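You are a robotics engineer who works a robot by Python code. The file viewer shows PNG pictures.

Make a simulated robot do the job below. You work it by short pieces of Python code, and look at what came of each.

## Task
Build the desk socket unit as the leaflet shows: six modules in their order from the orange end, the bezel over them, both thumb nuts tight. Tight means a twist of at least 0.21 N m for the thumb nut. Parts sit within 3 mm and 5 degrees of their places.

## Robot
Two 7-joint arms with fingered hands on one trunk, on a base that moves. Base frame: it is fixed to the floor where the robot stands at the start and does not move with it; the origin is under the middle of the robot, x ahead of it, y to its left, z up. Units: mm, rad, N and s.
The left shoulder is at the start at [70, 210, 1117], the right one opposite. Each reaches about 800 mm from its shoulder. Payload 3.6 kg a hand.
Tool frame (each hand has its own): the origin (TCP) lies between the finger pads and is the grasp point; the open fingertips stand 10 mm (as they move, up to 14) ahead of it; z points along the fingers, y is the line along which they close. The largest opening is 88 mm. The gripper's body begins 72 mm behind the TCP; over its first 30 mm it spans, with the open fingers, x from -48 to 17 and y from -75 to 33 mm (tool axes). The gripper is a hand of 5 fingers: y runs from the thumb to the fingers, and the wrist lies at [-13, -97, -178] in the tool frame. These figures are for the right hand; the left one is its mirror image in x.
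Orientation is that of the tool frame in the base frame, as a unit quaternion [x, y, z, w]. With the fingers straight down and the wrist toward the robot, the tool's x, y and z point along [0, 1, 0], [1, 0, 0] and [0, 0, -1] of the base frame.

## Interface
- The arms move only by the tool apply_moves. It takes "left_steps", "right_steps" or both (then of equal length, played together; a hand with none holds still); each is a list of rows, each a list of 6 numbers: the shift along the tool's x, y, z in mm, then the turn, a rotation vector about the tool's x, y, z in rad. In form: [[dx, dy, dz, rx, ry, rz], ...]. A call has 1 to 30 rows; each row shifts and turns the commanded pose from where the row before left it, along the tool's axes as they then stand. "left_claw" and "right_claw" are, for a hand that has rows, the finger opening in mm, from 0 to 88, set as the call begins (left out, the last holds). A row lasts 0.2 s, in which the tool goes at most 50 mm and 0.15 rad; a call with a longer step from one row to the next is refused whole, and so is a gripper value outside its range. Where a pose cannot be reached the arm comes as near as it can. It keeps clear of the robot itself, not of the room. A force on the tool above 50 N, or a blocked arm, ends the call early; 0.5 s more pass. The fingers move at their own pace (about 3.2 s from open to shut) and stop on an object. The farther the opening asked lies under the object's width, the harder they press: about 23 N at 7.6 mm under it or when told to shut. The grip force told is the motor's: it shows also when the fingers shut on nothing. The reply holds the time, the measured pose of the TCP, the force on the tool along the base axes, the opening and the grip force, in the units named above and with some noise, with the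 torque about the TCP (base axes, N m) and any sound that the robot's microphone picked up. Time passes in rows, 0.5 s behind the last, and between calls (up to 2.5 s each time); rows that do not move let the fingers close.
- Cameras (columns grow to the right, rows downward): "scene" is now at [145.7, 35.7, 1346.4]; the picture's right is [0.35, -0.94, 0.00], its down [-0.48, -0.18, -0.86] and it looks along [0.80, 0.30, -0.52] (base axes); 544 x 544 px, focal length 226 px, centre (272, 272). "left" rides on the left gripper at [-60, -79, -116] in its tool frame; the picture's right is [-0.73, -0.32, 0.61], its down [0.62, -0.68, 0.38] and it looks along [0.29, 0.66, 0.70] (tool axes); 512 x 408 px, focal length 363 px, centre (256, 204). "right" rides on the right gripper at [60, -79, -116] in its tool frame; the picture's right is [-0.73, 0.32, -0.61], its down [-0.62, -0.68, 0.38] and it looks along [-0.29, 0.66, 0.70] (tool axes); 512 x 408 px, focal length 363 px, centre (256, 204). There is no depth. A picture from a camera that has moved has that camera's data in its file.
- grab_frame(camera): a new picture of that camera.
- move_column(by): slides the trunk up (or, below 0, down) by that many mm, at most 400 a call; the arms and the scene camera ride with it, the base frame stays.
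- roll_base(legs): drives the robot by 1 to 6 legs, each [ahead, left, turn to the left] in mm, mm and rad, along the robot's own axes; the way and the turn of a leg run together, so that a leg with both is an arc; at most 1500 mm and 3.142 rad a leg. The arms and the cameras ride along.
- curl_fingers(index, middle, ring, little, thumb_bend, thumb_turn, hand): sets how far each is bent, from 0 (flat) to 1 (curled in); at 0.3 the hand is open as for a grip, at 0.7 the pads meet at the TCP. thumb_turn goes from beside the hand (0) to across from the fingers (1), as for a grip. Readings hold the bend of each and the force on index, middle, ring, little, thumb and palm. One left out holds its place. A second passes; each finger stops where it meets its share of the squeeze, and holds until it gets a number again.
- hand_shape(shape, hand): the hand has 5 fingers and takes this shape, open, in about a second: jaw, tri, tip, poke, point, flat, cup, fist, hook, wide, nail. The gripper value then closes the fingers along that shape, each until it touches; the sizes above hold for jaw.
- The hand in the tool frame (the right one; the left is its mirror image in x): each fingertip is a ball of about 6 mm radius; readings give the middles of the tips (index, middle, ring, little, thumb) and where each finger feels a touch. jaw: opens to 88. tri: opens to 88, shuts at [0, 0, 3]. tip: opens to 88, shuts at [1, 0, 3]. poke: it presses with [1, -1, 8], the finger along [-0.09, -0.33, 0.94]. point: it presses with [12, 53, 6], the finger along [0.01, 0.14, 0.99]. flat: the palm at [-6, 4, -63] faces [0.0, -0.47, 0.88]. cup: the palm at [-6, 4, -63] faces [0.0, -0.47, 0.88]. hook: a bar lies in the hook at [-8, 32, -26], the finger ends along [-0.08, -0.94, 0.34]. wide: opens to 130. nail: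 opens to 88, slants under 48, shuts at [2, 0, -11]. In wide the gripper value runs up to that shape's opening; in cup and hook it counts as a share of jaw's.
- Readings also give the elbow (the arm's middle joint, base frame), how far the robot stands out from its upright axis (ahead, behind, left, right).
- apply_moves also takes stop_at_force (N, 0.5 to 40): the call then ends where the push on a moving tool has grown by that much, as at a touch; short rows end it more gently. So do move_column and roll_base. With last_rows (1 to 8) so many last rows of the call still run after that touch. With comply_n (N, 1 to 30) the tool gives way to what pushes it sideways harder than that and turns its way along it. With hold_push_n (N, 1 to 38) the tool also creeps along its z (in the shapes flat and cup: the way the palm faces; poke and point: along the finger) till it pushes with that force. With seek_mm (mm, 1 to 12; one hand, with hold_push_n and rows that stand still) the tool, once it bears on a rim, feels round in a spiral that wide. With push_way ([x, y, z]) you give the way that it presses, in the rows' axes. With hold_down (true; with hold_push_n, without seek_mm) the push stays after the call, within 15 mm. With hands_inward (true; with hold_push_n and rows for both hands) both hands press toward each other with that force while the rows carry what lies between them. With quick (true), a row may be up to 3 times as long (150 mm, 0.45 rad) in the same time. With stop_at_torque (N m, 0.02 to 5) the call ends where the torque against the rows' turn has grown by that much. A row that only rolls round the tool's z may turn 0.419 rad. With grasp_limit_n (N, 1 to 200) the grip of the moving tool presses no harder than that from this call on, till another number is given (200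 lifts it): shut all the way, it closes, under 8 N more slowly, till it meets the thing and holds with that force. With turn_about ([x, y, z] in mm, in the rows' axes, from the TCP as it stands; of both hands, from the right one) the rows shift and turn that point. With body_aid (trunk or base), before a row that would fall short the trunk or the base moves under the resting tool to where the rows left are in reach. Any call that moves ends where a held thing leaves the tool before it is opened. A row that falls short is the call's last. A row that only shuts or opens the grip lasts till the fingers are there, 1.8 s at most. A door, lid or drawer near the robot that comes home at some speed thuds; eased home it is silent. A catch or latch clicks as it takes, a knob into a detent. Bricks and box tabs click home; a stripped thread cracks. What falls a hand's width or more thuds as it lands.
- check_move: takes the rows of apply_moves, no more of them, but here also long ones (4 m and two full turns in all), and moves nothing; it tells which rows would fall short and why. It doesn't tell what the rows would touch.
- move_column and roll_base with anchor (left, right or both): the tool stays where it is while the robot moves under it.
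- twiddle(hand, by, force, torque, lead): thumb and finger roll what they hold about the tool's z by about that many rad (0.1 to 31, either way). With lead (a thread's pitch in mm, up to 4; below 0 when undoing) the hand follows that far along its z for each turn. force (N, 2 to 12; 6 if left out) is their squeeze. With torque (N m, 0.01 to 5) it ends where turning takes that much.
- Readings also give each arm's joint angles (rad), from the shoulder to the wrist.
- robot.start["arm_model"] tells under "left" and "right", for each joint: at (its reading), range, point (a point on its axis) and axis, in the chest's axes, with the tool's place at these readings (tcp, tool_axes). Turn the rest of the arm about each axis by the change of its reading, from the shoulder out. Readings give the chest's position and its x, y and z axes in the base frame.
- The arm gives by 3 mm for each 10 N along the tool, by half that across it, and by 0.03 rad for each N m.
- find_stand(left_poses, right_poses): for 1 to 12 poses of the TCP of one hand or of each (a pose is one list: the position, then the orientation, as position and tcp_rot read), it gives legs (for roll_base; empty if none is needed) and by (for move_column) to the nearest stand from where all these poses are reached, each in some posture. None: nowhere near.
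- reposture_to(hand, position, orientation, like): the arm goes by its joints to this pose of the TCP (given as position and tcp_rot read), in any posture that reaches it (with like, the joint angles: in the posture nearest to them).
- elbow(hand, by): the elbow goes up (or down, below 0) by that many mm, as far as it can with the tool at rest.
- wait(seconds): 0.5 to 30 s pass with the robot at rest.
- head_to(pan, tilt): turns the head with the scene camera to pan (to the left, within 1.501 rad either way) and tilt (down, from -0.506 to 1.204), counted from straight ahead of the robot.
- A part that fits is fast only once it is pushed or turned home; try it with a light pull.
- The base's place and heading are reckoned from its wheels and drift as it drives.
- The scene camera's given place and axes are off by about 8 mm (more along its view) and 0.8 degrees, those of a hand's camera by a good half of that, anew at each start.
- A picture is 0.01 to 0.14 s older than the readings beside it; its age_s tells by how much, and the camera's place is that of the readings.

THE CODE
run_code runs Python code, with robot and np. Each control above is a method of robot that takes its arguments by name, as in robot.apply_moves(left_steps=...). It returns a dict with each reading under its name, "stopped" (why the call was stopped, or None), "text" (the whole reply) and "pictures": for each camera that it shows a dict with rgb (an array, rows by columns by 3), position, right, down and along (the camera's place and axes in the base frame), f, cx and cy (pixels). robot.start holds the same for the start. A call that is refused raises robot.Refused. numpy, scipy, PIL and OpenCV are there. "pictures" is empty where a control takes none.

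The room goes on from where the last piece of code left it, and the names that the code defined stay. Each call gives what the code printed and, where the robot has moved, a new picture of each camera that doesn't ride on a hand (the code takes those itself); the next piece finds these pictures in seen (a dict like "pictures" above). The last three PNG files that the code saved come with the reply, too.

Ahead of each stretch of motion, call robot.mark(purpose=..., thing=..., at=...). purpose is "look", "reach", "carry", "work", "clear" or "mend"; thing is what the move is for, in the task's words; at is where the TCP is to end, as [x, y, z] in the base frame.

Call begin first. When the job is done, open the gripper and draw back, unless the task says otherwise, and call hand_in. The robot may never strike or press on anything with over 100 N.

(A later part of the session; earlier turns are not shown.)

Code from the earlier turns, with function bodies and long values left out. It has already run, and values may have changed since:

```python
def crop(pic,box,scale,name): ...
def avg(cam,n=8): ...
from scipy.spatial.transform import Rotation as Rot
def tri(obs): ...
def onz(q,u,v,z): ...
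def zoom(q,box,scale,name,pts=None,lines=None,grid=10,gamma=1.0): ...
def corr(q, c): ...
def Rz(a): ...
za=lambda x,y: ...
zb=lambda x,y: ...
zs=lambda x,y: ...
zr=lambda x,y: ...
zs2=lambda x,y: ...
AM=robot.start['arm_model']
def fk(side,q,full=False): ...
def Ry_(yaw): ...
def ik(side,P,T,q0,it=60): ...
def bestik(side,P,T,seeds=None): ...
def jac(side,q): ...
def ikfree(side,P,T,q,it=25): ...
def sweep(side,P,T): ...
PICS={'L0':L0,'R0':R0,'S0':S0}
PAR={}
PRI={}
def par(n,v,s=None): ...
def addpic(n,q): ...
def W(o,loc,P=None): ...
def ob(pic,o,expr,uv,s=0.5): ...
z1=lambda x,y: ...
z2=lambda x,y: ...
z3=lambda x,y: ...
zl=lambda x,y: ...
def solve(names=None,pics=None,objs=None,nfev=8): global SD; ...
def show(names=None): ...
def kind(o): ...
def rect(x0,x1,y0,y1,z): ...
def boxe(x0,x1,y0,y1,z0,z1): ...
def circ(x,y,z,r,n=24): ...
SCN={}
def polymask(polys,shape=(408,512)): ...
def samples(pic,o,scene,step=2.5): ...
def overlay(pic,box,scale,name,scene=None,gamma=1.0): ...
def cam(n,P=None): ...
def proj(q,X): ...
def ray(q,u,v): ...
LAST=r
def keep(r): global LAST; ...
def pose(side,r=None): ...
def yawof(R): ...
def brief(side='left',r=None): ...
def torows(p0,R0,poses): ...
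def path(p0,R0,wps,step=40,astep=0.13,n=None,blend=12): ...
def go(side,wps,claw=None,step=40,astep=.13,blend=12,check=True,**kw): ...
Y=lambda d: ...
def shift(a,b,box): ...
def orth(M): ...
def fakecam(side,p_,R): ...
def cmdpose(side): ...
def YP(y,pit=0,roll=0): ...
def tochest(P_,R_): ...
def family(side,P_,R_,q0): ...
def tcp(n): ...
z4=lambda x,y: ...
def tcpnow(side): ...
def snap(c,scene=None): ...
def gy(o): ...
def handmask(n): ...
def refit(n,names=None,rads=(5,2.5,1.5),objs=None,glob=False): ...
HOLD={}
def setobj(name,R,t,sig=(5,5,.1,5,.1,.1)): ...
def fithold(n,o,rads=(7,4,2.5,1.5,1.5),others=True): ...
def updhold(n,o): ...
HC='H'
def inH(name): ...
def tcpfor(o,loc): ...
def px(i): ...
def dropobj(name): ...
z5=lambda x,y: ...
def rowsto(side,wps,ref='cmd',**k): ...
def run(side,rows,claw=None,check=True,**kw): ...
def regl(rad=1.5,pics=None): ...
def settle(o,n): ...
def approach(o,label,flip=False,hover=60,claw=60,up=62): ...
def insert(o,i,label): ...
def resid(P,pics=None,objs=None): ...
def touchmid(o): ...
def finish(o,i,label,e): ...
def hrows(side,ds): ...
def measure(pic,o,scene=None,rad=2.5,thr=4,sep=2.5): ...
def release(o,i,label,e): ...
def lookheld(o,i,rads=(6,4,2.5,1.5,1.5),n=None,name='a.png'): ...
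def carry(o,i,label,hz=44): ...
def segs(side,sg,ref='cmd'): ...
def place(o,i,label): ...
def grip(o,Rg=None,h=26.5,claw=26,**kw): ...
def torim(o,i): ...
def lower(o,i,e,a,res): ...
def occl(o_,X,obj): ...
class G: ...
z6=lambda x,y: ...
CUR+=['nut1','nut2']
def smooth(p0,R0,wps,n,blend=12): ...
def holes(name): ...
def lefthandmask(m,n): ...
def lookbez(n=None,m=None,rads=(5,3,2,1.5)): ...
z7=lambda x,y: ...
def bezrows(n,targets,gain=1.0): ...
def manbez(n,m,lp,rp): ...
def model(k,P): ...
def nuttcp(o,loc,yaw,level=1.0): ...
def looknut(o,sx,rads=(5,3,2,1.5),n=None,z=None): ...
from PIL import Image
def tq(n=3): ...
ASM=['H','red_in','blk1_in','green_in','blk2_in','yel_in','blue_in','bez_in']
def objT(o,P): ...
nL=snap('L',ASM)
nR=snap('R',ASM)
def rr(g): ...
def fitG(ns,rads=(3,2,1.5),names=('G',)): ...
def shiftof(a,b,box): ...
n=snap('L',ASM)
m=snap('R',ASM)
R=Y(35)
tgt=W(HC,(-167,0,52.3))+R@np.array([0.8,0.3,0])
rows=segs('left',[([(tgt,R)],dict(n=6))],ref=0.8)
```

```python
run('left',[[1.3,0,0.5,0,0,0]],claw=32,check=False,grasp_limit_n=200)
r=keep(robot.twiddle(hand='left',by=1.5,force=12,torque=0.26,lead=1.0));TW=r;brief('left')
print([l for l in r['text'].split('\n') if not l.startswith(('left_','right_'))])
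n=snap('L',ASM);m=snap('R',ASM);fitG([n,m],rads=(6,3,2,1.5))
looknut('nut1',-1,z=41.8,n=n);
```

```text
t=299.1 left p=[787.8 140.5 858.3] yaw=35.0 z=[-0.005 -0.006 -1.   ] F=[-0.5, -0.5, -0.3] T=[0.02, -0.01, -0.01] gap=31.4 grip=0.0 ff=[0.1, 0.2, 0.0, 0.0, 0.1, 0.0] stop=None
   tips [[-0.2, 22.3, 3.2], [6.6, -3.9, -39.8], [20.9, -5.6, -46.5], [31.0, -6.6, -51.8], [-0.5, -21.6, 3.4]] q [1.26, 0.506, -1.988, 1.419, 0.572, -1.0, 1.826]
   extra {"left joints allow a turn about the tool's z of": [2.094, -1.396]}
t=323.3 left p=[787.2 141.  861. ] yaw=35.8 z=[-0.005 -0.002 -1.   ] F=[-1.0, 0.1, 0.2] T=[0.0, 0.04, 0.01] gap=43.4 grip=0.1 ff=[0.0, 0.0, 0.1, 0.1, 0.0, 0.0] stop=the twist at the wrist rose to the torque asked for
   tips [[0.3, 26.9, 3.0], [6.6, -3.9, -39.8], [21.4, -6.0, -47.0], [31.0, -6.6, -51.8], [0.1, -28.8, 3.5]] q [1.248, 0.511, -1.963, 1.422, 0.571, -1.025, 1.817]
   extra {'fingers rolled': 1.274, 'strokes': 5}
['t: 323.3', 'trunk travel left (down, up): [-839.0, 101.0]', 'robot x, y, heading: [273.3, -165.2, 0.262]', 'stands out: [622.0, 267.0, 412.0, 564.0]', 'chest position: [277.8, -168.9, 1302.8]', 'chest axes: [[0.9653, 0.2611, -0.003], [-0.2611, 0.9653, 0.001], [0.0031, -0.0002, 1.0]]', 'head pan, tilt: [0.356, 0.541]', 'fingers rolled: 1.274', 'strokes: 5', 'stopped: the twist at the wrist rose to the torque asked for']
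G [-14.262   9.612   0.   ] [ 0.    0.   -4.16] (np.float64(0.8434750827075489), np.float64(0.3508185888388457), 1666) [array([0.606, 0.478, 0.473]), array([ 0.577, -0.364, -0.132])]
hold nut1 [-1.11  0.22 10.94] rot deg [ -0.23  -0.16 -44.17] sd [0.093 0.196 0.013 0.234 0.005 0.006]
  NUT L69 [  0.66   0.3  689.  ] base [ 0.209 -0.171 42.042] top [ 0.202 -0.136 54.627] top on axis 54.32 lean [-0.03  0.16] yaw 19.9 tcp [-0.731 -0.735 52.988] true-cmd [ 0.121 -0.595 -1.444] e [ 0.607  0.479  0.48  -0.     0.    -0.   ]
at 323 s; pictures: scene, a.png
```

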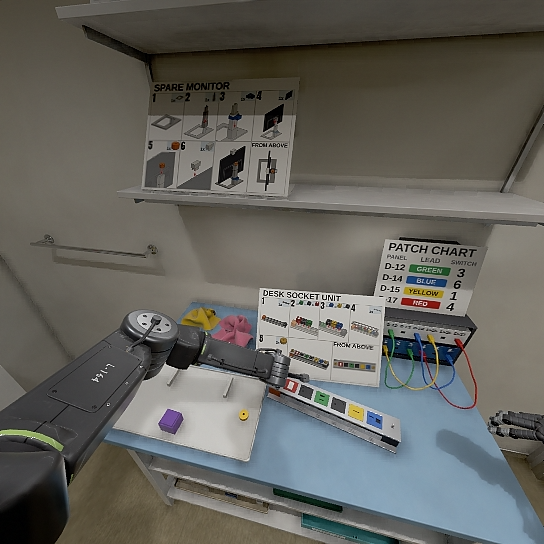

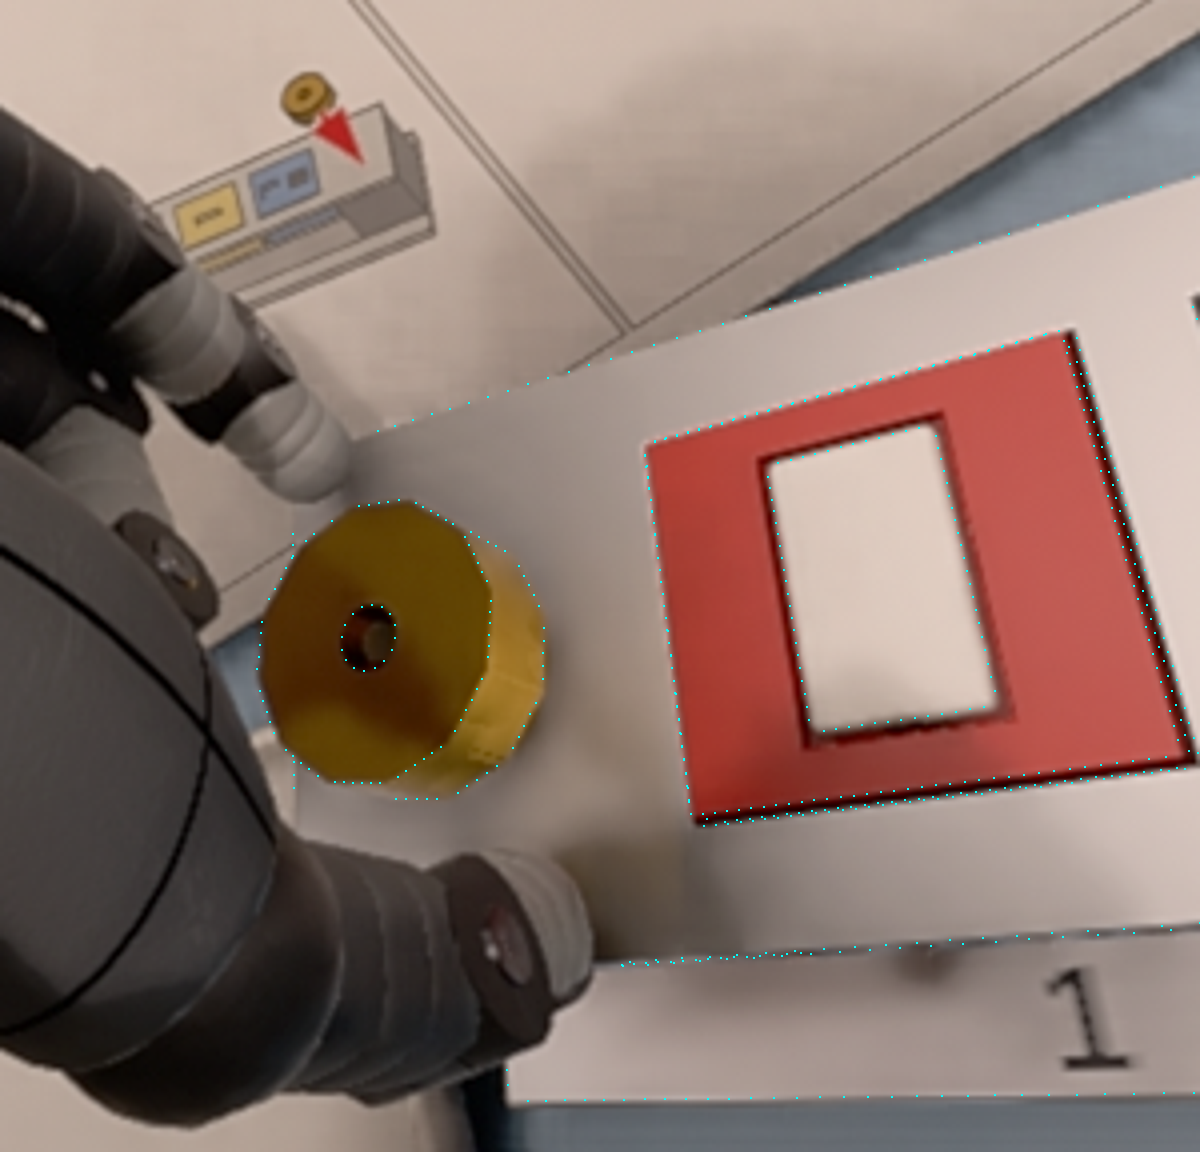

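```python
CH_P0=np.array(LAST['chest position']);CH_R=np.array(LAST['chest axes']).T
q0=np.array(LAST['left_joint angles']);print(AM['left']['range'])
S2=W(HC,(167,0,53));N2=W('nut2',(0,0,10));print(S2,N2)
for dz,dl in [(0,0),(-80,0),(-140,0),(-80,-100),(0,-150),(-80,-200),(0,-250)]:
    CH_P=CH_P0+[0,0,dz]+CH_R[:,1]*dl
    print('dz',dz,'dl',dl)
    for nm,P_,ys in (('nut',N2,(9,-21)),('stud',S2,(20,0,-20,-40))):
        for y in ys:
            q,e,mg=ik('left',*tochest(P_,Y(y)),q0,60);print('  ',nm,y,'err',round(e,1),'marg',round(mg,2),q.round(2))
CH_P=CH_P0
ps=[[*map(float,S2),*map(float,Rot.from_matrix(Y(y)).as_quat())] for y in (10,-10,-35)]
print(robot.find_stand(left_poses=ps)['text'])
```

```text
[[-1.15192, 2.96706], [-0.40143, 2.56563], [-2.56563, 2.56563], [0.03491, 2.51327], [-2.86234, 2.86234], [-1.41372, 1.41372], [-3.00197, 3.00197]]
[ 857.389 -186.795  859.708] [658.095 170.342 814.696]
dz 0 dl 0
   nut 9 err 0.0 marg 0.66 [ 0.65  0.94 -1.42  1.74  0.18 -0.76  1.27]
   nut -21 err 0.0 marg 0.88 [ 0.81  0.98 -1.59  1.63  0.71 -0.35  0.47]
   stud 20 err 91.1 marg 0.0 [ 0.96 -0.4  -1.5   0.36  0.34 -0.95  1.36]
   stud 0 err 0.0 marg 0.09 [ 0.95 -0.31 -1.49  0.63  0.42 -0.85  1.05]
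   stud -20 err 0.0 marg 0.17 [ 0.97 -0.24 -1.47  0.68  0.66 -0.68  0.56]
   stud -40 err 0.0 marg 0.14 [ 1.   -0.26 -1.46  0.53  1.18 -0.59 -0.2 ]
dz -80 dl 0
   nut 9 err 0.0 marg 0.52 [ 0.81  1.07 -1.45  1.99  0.35 -0.9   1.22]
   nut -21 err 0.0 marg 0.64 [ 0.86  1.12 -1.47  1.87  0.85 -0.54  0.38]
   stud 20 err 0.0 marg 0.09 [ 1.2  -0.31 -1.7   0.83  0.64 -1.2   1.49]
   stud 0 err 0.0 marg 0.22 [ 1.15 -0.18 -1.6   0.98  0.61 -1.05  1.16]
   stud -20 err 0.0 marg 0.29 [ 1.12 -0.11 -1.52  1.01  0.73 -0.88  0.7 ]
   stud -40 err 0.0 marg 0.3 [ 1.13 -0.1  -1.48  0.93  1.08 -0.77  0.11]
dz -140 dl 0
   nut 9 err 0.0 marg 0.39 [ 0.98  1.14 -1.5   2.13  0.49 -0.98  1.19]
   nut -21 err 0.0 marg 0.51 [ 0.97  1.2  -1.45  2.01  0.96 -0.65  0.35]
   stud 20 err 0.0 marg 0.12 [ 1.43 -0.28 -1.85  0.99  0.91 -1.23  1.58]
   stud 0 err 0.0 marg 0.25 [ 1.36 -0.15 -1.71  1.12  0.81 -1.1   1.24]
   stud -20 err 0.0 marg 0.33 [ 1.29 -0.07 -1.58  1.14  0.87 -0.96  0.78]
   stud -40 err 0.0 marg 0.36 [ 1.26 -0.05 -1.52  1.07  1.14 -0.85  0.21]
dz -80 dl -100
   nut 9 err 0.0 marg 0.63 [ 0.78  1.27 -1.43  1.88  0.5  -0.61  1.04]
   nut -21 err 74.3 marg 0.0 [ 1.77  1.08 -2.57  1.73  0.59  0.    0.92]
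   stud 20 err 0.0 marg 0.23 [ 1.35  0.03 -1.89  1.3   0.74 -1.19  1.68]
   stud 0 err 0.0 marg 0.36 [ 1.21  0.16 -1.68  1.37  0.62 -1.05  1.24]
   stud -20 err 0.0 marg 0.52 [ 1.13  0.22 -1.53  1.36  0.74 -0.89  0.72]
   stud -40 err 0.0 marg 0.64 [ 1.13  0.23 -1.49  1.27  1.09 -0.77  0.12]
dz 0 dl -150
   nut 9 err 0.0 marg 0.96 [ 0.7   1.17 -1.49  1.55  0.4  -0.34  1.09]
   nut -21 err 0.0 marg 0.78 [ 0.94  1.14 -1.78  1.35 -0.72  0.24  1.9 ]
   stud 20 err 0.0 marg 0.28 [ 1.03  0.15 -1.67  1.23  0.42 -1.13  1.54]
   stud 0 err 0.0 marg 0.48 [ 0.94  0.24 -1.51  1.28  0.42 -0.94  1.09]
   stud -20 err 0.0 marg 0.68 [ 0.94  0.29 -1.47  1.25  0.66 -0.73  0.58]
   stud -40 err 4.4 marg 0.0 [ 1.51  0.02 -2.57  1.14  0.18  0.04  1.84]
dz -80 dl -200
   nut 9 err 0.0 marg 0.84 [ 0.79  1.38 -1.44  1.67  0.9  -0.36  0.61]
   nut -21 err 0.0 marg 0.91 [ 0.96  1.33 -1.59  1.45 -0.95  0.45  2.09]
   stud 20 err 0.0 marg 0.25 [ 1.34  0.35 -1.86  1.57  0.65 -1.17  1.65]
   stud 0 err 0.0 marg 0.4 [ 1.17  0.46 -1.62  1.59  0.6  -1.01  1.15]
   stud -20 err 0.0 marg 0.58 [ 1.1   0.51 -1.5   1.55  0.81 -0.84  0.61]
   stud -40 err 26.9 marg 0.0 [ 1.77  0.18 -2.57  1.44  0.22  0.04  1.81]
dz 0 dl -250
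   nut 9 err 0.0 marg 0.58 [ 1.04  1.19 -1.99  1.26  0.09  0.02  1.55]
   nut -21 err 0.0 marg 0.83 [ 0.76  1.12 -1.5   0.96 -0.5   0.58  1.54]
   stud 20 err 0.0 marg 0.34 [ 0.99  0.44 -1.59  1.44  0.38 -1.08  1.46]
   stud 0 err 0.0 marg 0.56 [ 0.92  0.51 -1.47  1.45  0.46 -0.85  1.  ]
   stud -20 err 0.0 marg 0.77 [ 0.94  0.55 -1.46  1.39  0.79 -0.65  0.45]
   stud -40 err 0.0 marg 0.12 [ 1.49  0.33 -2.45  1.26 -0.32  0.09  2.06]
legs: [[75.0, -75.0, 0.0]]
by: -100.0
at 323 s; pictures: scene
```

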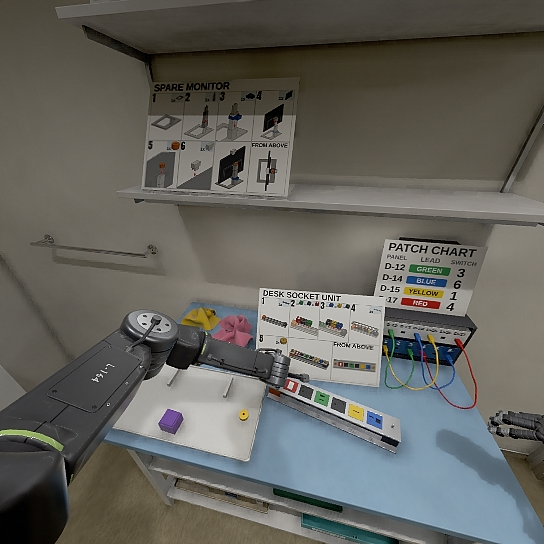

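```python
robot.mark(purpose='reach',thing='second thumb nut',at=[float(x) for x in W('nut2',(0,0,10))])
p0,R0=tcpnow('left');Rg=Y(9);tgt=W('nut2',(0,0,132))
ps=smooth(p0,R0,[(p0+[0,0,32],R0),(tgt,Rg)],10,blend=12)
rows=torows(p0,R0,ps);print(np.round(rows,2))
run('left',rows,claw=42)
r=keep(robot.move_column(by=-100));brief('left');brief('right')
n=snap('L',['nut2','pur']);print(refit(n,names=['nut2'],objs=['nut2'],rads=(7,4,2,1.5)))
p_,R=tcp(n);print(PAR['nut2'],PAR['e'+n],'nut in tool',R.T@(W('nut2',(0,0,0))-p_),'true-cmd',p_-cmdpose('left'))
overlay(n,(0,0,512,408),2.5,'a.png')
```

```text
[[  0.03  -0.05  -3.63   0.     0.     0.  ]
 [  0.39  -0.42 -12.58   0.     0.     0.  ]
 [  4.53  -4.05 -14.92  -0.     0.     0.01]
 [ 14.88 -13.41  -9.7   -0.     0.     0.08]
 [ 17.13 -18.11  -8.38  -0.     0.     0.09]
 [ 15.49 -19.55  -8.38  -0.     0.     0.09]
 [ 12.52 -19.02  -7.68  -0.     0.     0.08]
 [  8.61 -15.68  -6.05  -0.     0.     0.06]
 [  5.07 -10.79  -4.05  -0.     0.     0.04]
 [  1.3   -3.1   -1.14  -0.     0.     0.01]]
t=325.6 left p=[656.8 168.9 938.2] yaw=9.2 z=[ 0.001  0.002 -1.   ] F=[-0.2, 1.2, 0.2] T=[-0.04, -0.01, -0.01] gap=42.5 grip=0.0 ff=[0.1, 0.0, 0.0, 0.0, 0.0, 0.0] stop=None
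   tips [[-0.8, 27.6, 3.4], [6.6, -3.9, -39.8], [21.4, -6.0, -47.0], [31.0, -6.6, -51.8], [0.1, -27.7, 3.0]] q [1.48, 1.056, -2.142, 2.101, 0.389, -0.862, 1.527]
   extra {"left joints allow a turn about the tool's z of": [0.698, -1.92]}
t=327.4 left p=[658.3 169.6 838.2] yaw=9.1 z=[ 0.  0. -1.] F=[-0.3, -0.4, -0.5] T=[0.01, -0.01, 0.02] gap=42.5 grip=0.2 ff=[0.1, 0.1, 0.0, 0.0, 0.0, 0.1] stop=None
   tips [[-0.8, 27.6, 3.4], [6.6, -3.9, -39.8], [21.4, -6.0, -47.0], [31.0, -6.6, -51.8], [0.1, -27.7, 3.0]] q [1.477, 1.058, -2.136, 2.101, 0.394, -0.862, 1.518]
t=327.4 right p=[ 867.7 -383.8  886.2] yaw=81.6 z=[ 0.046  0.307 -0.95 ] F=[0.5, -0.6, 0.3] T=[0.03, -0.01, 0.0] gap=87.9 grip=0.1 ff=[0.0, 0.0, 0.0, 0.0, 0.1, 0.0] stop=None
   tips [[5.2, 48.2, 2.2], [-9.4, 49.2, 3.4], [-23.4, 50.5, -0.2], [-36.6, 47.8, -15.9], [-0.2, -50.6, 0.8]] q [1.157, 1.182, -1.576, 1.215, -0.485, 0.981, 1.438]
(np.float64(0.3300563897069171), np.float64(0.19201621093619337), 96)
[657.804 170.621   0.434] [ 0.02  -0.018  0.036  0.     0.    -0.   ] nut in tool [ 0.85  -0.453 33.625] true-cmd [-0.005  0.193  1.162]
at 327 s; pictures: scene, a.png
```

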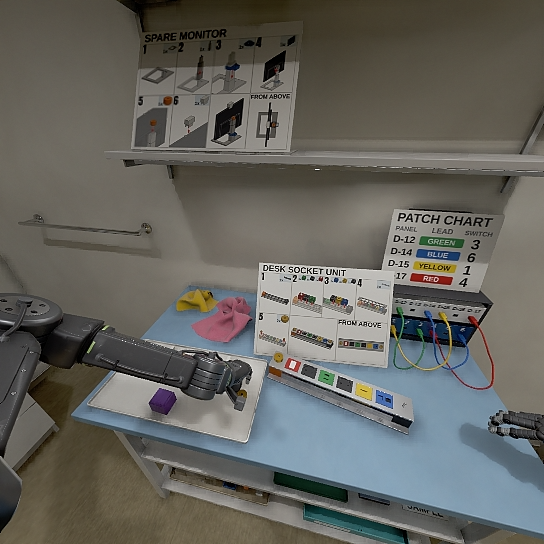

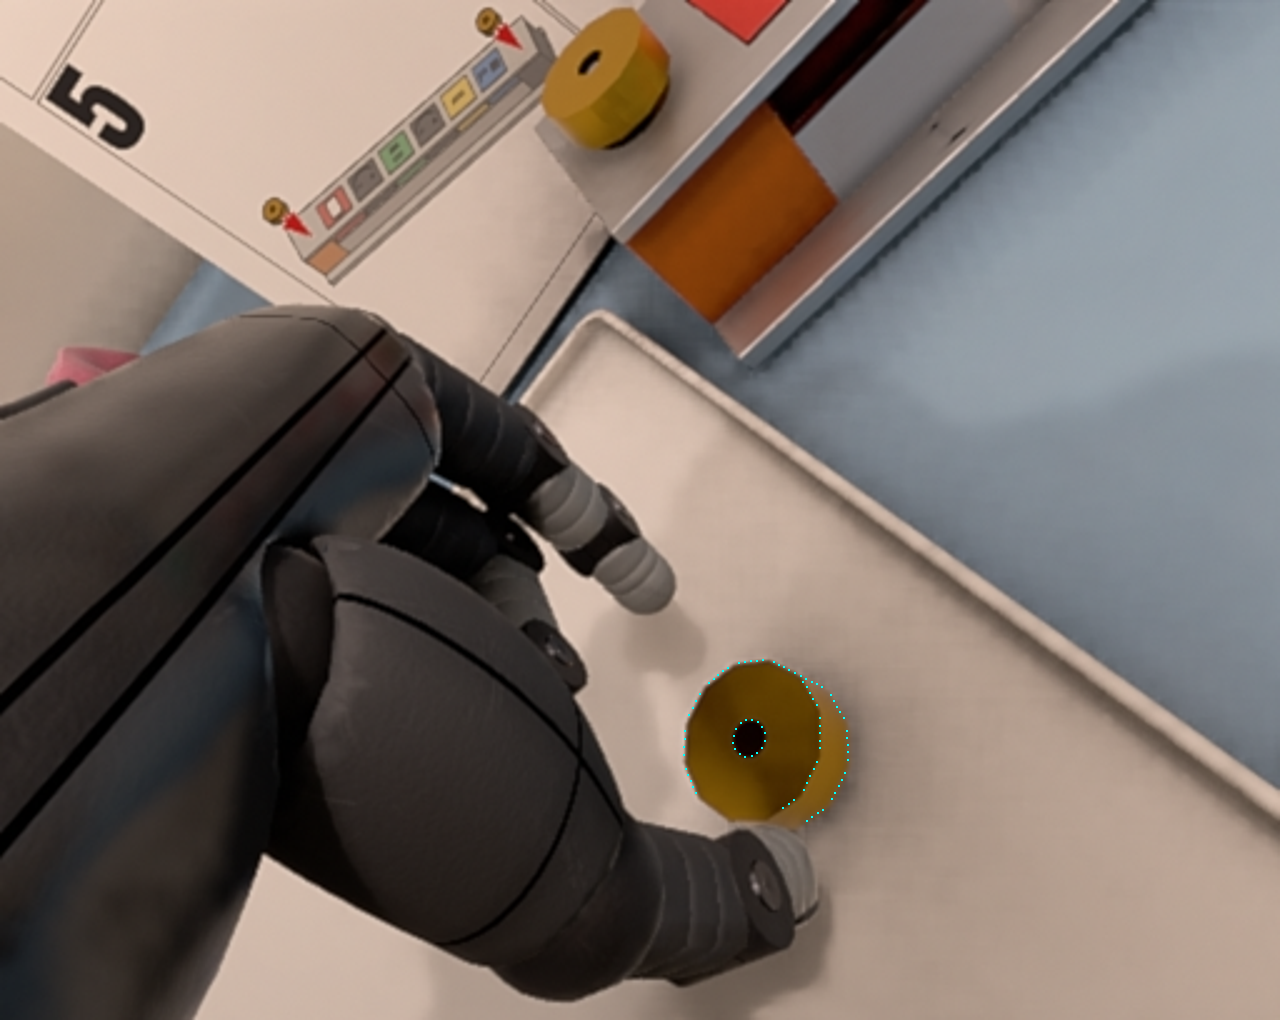

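```python
Image.fromarray(PICS[n]['rgb'].astype(np.uint8)).crop((200,0,340,150)).resize((1120,1200),Image.BICUBIC).save('b.png')
run('left',[[0.3,-0.1,5,0,0,0],[0.5,-0.1,9,0,0,0],[0.3,0,5.5,0,0,0]],claw=39)
run('left',[[0,0,1.2,0,0,0]]*6,stop_at_force=2.5)
n=snap('L',['nut2']);print(refit(n,names=['nut2'],objs=['nut2'],rads=(7,4,2,1.5)))
p_,R=tcp(n);print(PAR['nut2'],PAR['e'+n],'nut in tool',R.T@(W('nut2',(0,0,0))-p_),'true-cmd',p_-cmdpose('left'))
overlay(n,(180,120,480,408),4,'a.png')
```

```text
t=328.4 left p=[657.4 170.5 819.1] yaw=9.1 z=[ 0.  0. -1.] F=[-0.2, 0.1, -0.4] T=[0.01, -0.01, 0.01] gap=38.9 grip=0.1 ff=[0.1, 0.0, 0.0, 0.0, 0.0, 0.1] stop=None
   tips [[-0.2, 26.7, 3.3], [6.6, -3.9, -39.8], [21.4, -6.0, -47.0], [31.0, -6.6, -51.8], [-0.4, -26.0, 3.2]] q [1.414, 1.037, -2.128, 2.058, 0.335, -0.843, 1.555]
   extra {"left joints allow a turn about the tool's z of": [0.698, -1.745]}
t=330.0 left p=[657.5 171.  814.4] yaw=9.1 z=[ 0.  0. -1.] F=[0.3, 0.3, -0.2] T=[-0.03, 0.0, -0.01] gap=39.2 grip=0.0 ff=[0.0, 0.1, 0.1, 0.0, 0.1, 0.1] stop=stopped in row 6 (left hand): the force on the tool changed by as much as was asked; the commanded pose now lies on the row's line, as far along as the tool got
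   tips [[-0.2, 26.7, 3.3], [6.6, -3.9, -39.8], [21.4, -6.0, -47.0], [31.0, -6.6, -51.8], [-0.4, -26.0, 3.2]] q [1.403, 1.035, -2.124, 2.047, 0.326, -0.838, 1.559]
   extra {"left joints allow a turn about the tool's z of": [0.698, -1.745], 'stopped in row 6 (left hand)': "the force on the tool changed by as much as was asked; the commanded pose now lies on the row's line, as far along as the tool got"}
(np.float64(0.3896557291756035), np.float64(0.2097083768957683), 106)
[658.177 169.979   0.427] [-0.072  0.003 -0.025 -0.     0.    -0.   ] nut in tool [-0.58   0.34   9.581] true-cmd [-0.417 -0.472  0.097]
at 330 s; pictures: scene, b.png, a.png
```

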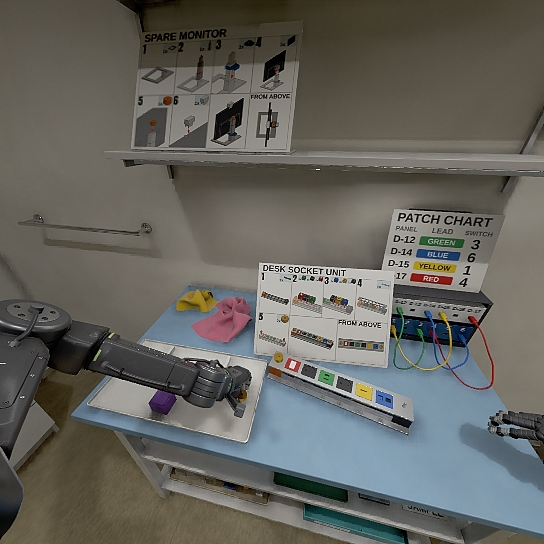

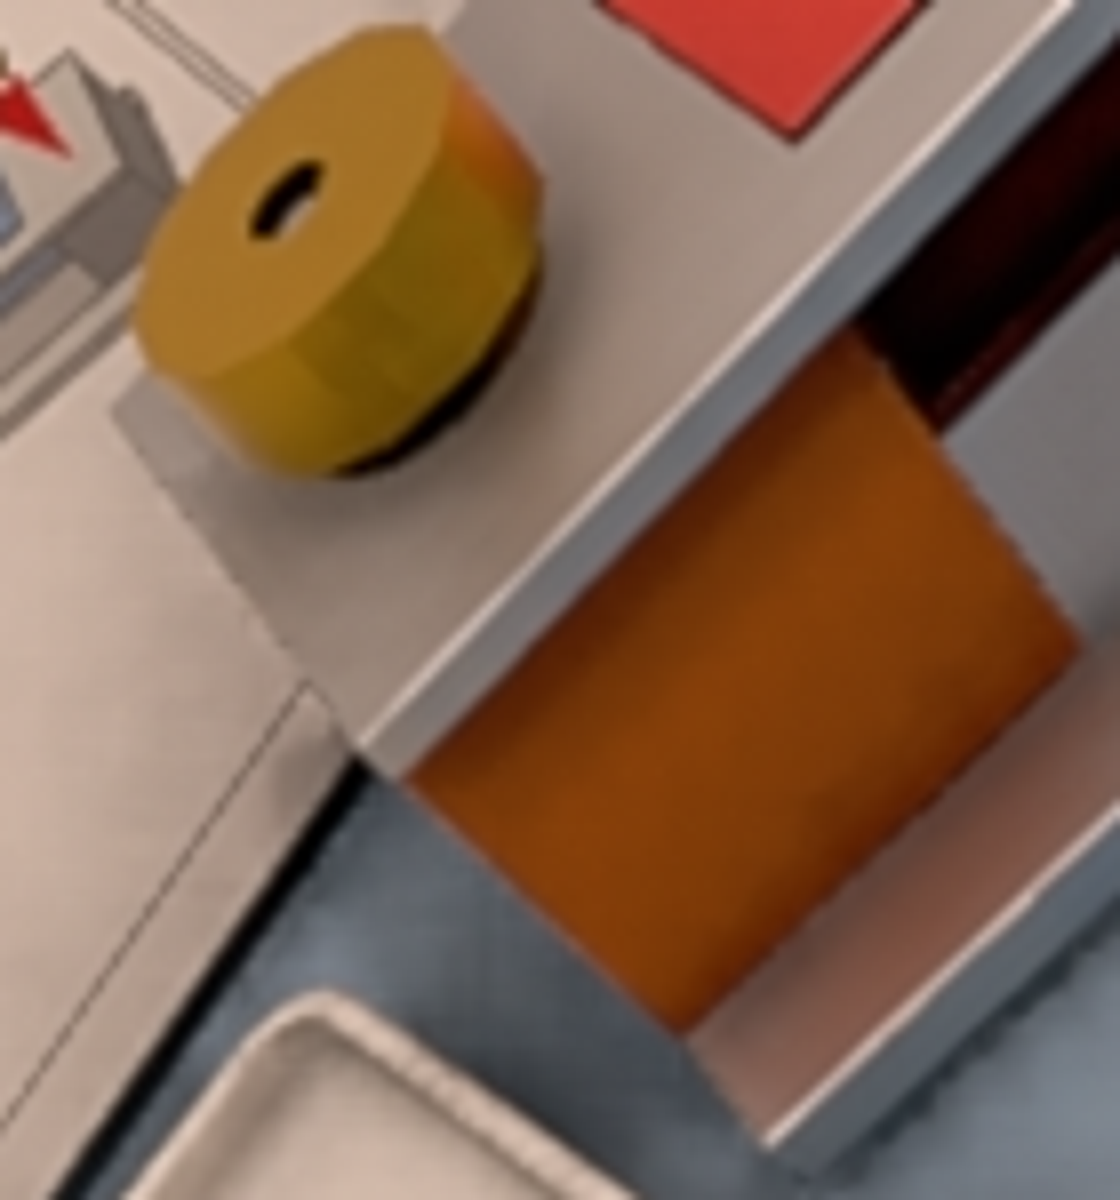

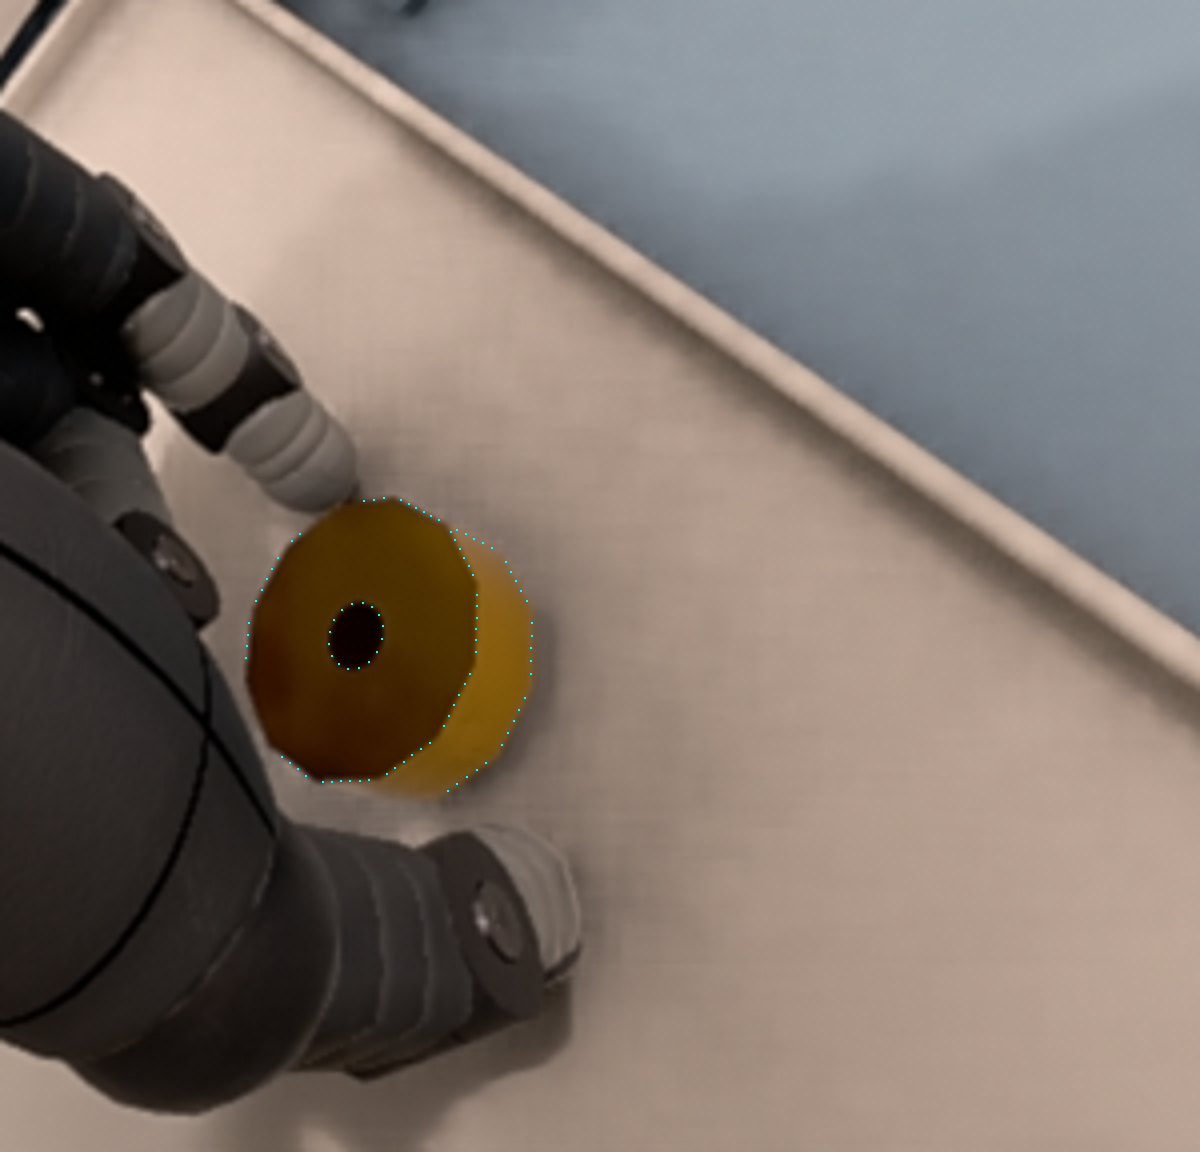

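```python
run('left',[[0,0,-0.5,0,0,0]]+[[0]*6]*7,claw=12,check=False,grasp_limit_n=7)
if LAST['left_grip_force']<4:
    keep(robot.wait(seconds=1.0));brief('left')
ff=LAST['left_finger forces']
if min(ff[0],ff[4])>3:
    robot.mark(purpose='carry',thing='second thumb nut',at=[float(x) for x in W(HC,(167,0,56))])
    run('left',[[0,0,-d,0,0,0] for d in (4,8,8,8)],check=False)
    CUR.remove('nut2');HOLD['nut2']=(Rg.T@objT('nut2',PAR)[0],np.array([-0.5,-0.5,10.1]))
    n=snap('L',['H']);print(fithold(n,'nut2'))
    overlay(n,(180,120,480,408),4,'a.png')
```

```text
t=332.1 left p=[657.4 171.3 813.9] yaw=9.1 z=[ 0.001  0.002 -1.   ] F=[1.0, 0.9, 1.3] T=[-0.03, -0.02, 0.02] gap=24.4 grip=6.5 ff=[7.0, 0.0, 0.1, 0.1, 6.0, 0.1] stop=None
   tips [[-0.7, 16.8, 3.2], [7.1, -2.4, -49.3], [21.3, -3.4, -55.3], [30.9, -4.8, -58.6], [0.5, -18.3, 2.2]] q [1.4, 1.033, -2.122, 2.047, 0.325, -0.84, 1.56]
   extra {'left_mean force': [0.1, 0.06, 0.9], 'left_touch': [[-1.2, 13.9, 3.6], None, None, None, [0.4, -12.4, 2.7]], 'right_mean force': [-0.02, -0.15, 0.01], "left joints allow a turn about the tool's z of": [0.698, -1.745]}
t=333.5 left p=[657.  171.2 841. ] yaw=9.1 z=[ 0.  0. -1.] F=[0.5, 0.0, -1.5] T=[0.0, -0.01, 0.01] gap=24.1 grip=7.2 ff=[6.0, 0.0, 0.0, 0.0, 6.0, 0.0] stop=None
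   tips [[-0.7, 16.8, 3.2], [7.1, -2.4, -49.3], [21.3, -3.4, -55.3], [30.9, -4.8, -58.6], [0.5, -18.3, 2.2]] q [1.464, 1.075, -2.11, 2.11, 0.405, -0.869, 1.496]
   extra {'left_touch': [[-1.2, 14.0, 2.6], None, None, None, [-0.5, -12.5, 1.6]], "left joints allow a turn about the tool's z of": [0.698, -1.92]}
hold nut2 [-0.3   0.36  8.92] rot deg [   1.83    0.54 -104.76] sd [0.383 0.266 0.017 0.483 0.005 0.009]
(np.float64(0.9833358679030201), np.float64(0.4367024467306114), 254)
at 334 s; pictures: scene, a.png
```

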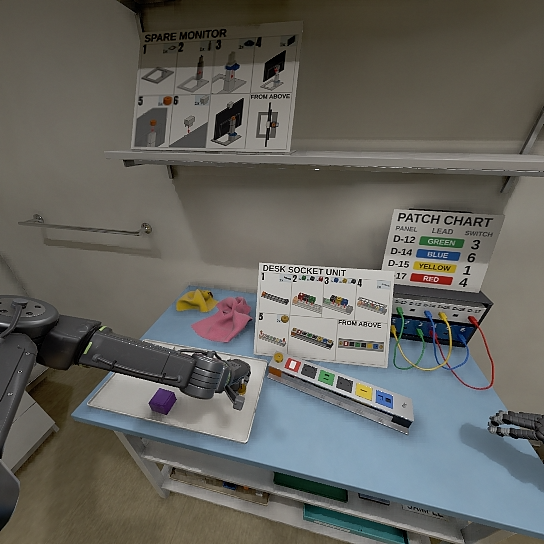

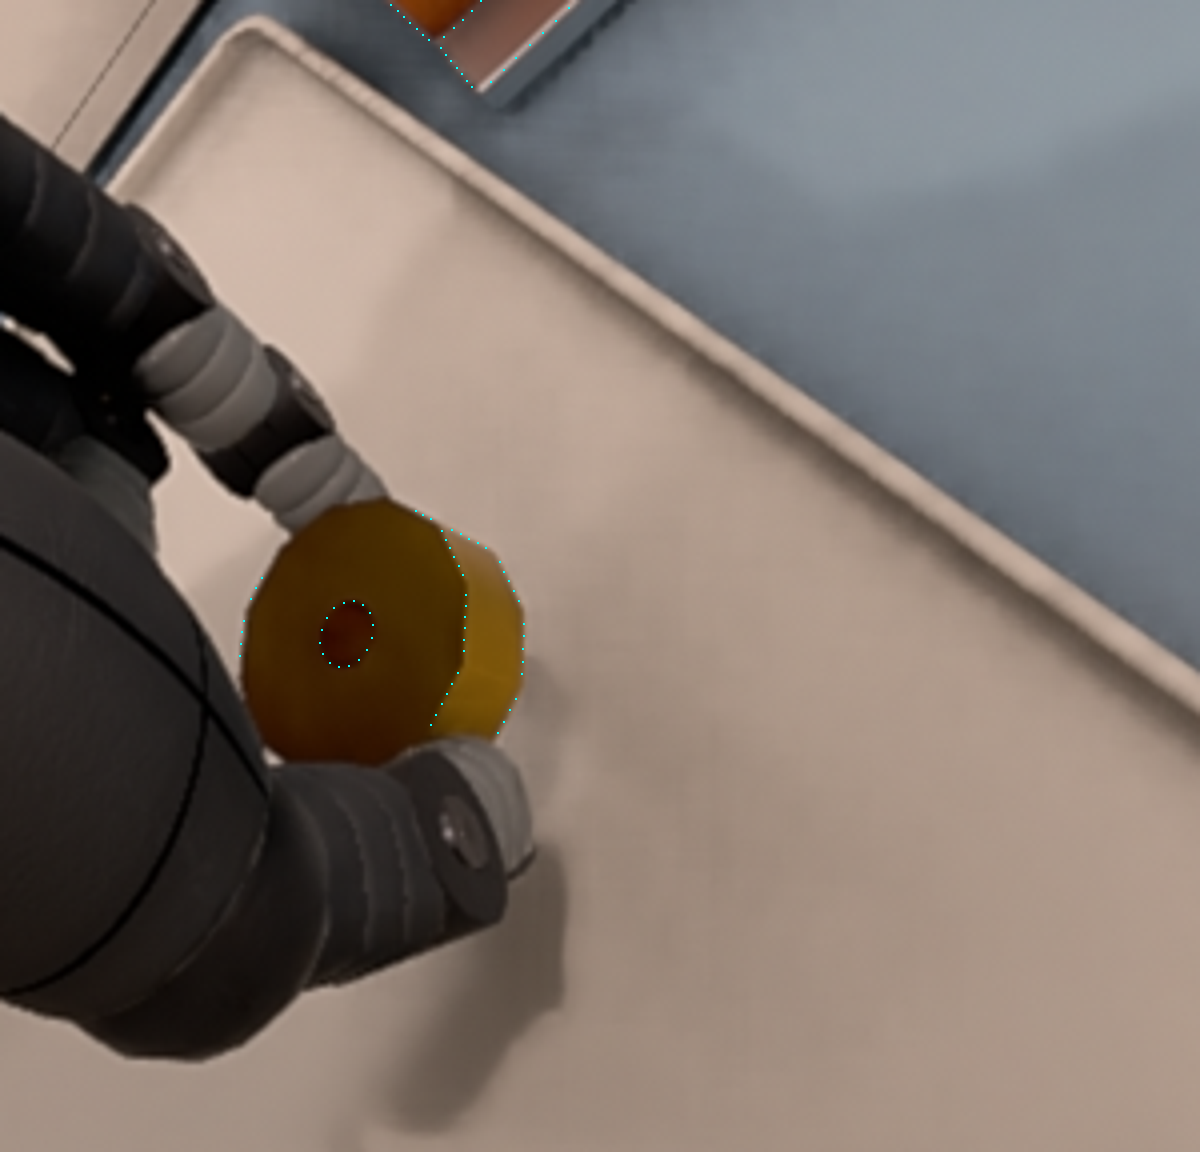

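```python
p0,R0=tcpnow('left');pt,Rt=nuttcp('nut2',(167,0,62),-14,0.0);print(pt)
mid=np.array([*(p0[:2]+0.25*(pt-p0)[:2]),888]);mid2=np.array([*(p0[:2]+0.9*(pt-p0)[:2]),890])
ps=smooth(p0,R0,[(mid,Y(3)),(mid2,Y(-12)),(pt,Rt)],16,blend=25)
rows=torows(cmdpose('left'),R0,ps);print(np.round(rows,2));print([round(p[2]) for p,_ in ps])
print(robot.check_move(left_steps=rows+[[0,0,18,0,0,0],[0,0,0,0,0,-0.5],[0,0,0,0,0,1.0]])['text'])
```

```text
[ 857.111 -186.413  877.623]
[[ -2.38   1.31   0.73   0.    -0.     0.  ]
 [ -9.6    3.53  -4.8    0.    -0.     0.01]
 [-16.73   6.36  -8.4    0.    -0.     0.02]
 [-22.56   9.05 -11.34   0.    -0.     0.03]
 [-27.27  11.74 -12.57   0.    -0.     0.03]
 [-31.65  14.78  -8.18   0.    -0.     0.04]
 [-34.93  17.84  -1.78   0.     0.     0.04]
 [-35.72  20.03  -0.35   0.     0.     0.04]
 [-34.89  21.46  -0.31   0.     0.     0.04]
 [-32.83  22.06  -0.3    0.     0.     0.04]
 [-29.65  21.65  -0.22   0.     0.     0.04]
 [-25.42  20.01   0.71   0.     0.     0.03]
 [-20.17  16.95   3.2    0.     0.     0.02]
 [-14.34  12.67   4.31   0.     0.     0.02]
 [ -8.03   7.33   2.9    0.     0.     0.01]
 [ -2.19   2.03   0.82   0.     0.     0.  ]]
[841, 846, 855, 866, 878, 887, 888, 889, 889, 889, 890, 889, 886, 881, 878, 878]
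every row is in reach
left fingertips at the last pose, as now bent (base frame): [[869.0, -198.0, 857.0], [861.0, -180.0, 909.0], [869.0, -168.0, 915.0], [875.0, -160.0, 919.0], [844.0, -174.0, 858.0]]
at 334 s; pictures: scene
```

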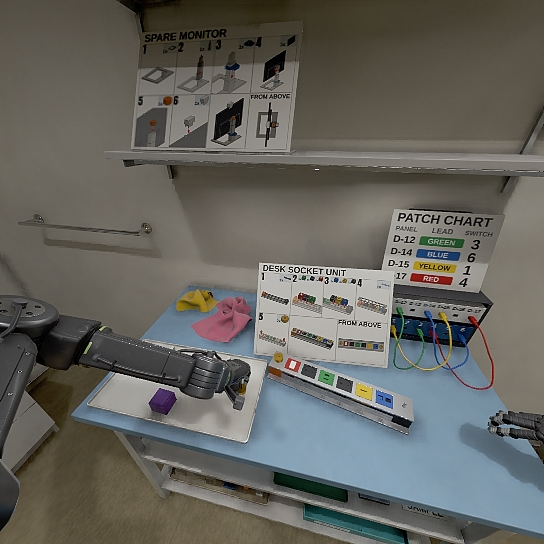

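```python
run('left',rows)
n=snap('L',ASM);m=snap('R',ASM);lefthandmask(m,n);fitG([n,m],rads=(6,3,2,1.5))
n,e,ax=looknut('nut2',1,n=n)
SCN[m]=ASM+['nut2_'+n];overlay(m,(0,0,400,300),3,'b.png')
```

```text
t=337.4 left p=[ 855.2 -186.4  878.2] yaw=-14.0 z=[-0.002 -0.001 -1.   ] F=[-0.6, -1.0, -0.4] T=[0.01, -0.01, -0.03] gap=23.8 grip=6.7 ff=[6.1, 0.0, 0.0, 0.0, 6.0, 0.0] stop=None
   tips [[-0.7, 16.8, 3.2], [7.1, -2.4, -49.3], [20.7, -3.2, -55.1], [30.5, -4.1, -59.7], [-1.8, -18.3, 1.3]] q [1.368, -0.098, -1.784, 1.138, 0.902, -0.894, 1.03]
   extra {'left_touch': [[-0.9, 14.8, 2.5], None, None, None, [-1.5, -12.8, 2.2]], "left joints allow a turn about the tool's z of": [1.047, -0.873]}
G [-13.64    8.871   0.   ] [ 0.    -0.    -4.106] (np.float64(0.8310438751424014), np.float64(0.27176570540618855), 1192) [array([-0.577,  0.174, -0.068]), array([-0.481,  0.533, -0.199])]
hold nut2 [-0.85  0.14  8.95] rot deg [   1.65   -0.56 -106.5 ] sd [0.369 0.134 0.019 0.447 0.006 0.009]
  NUT L73 [  0.43   0.24 328.  ] base [-0.845 -1.362 62.942] top [-1.105 -1.085 75.52 ] top on axis 74.49 lean [-1.179  1.26 ] yaw 2.5 tcp [-1.686 -1.083 71.886] true-cmd [-0.431 -1.782  0.899] e [-0.573  0.179 -0.091 -0.001  0.     0.   ]
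at 337 s; pictures: scene, a.png, b.png
```

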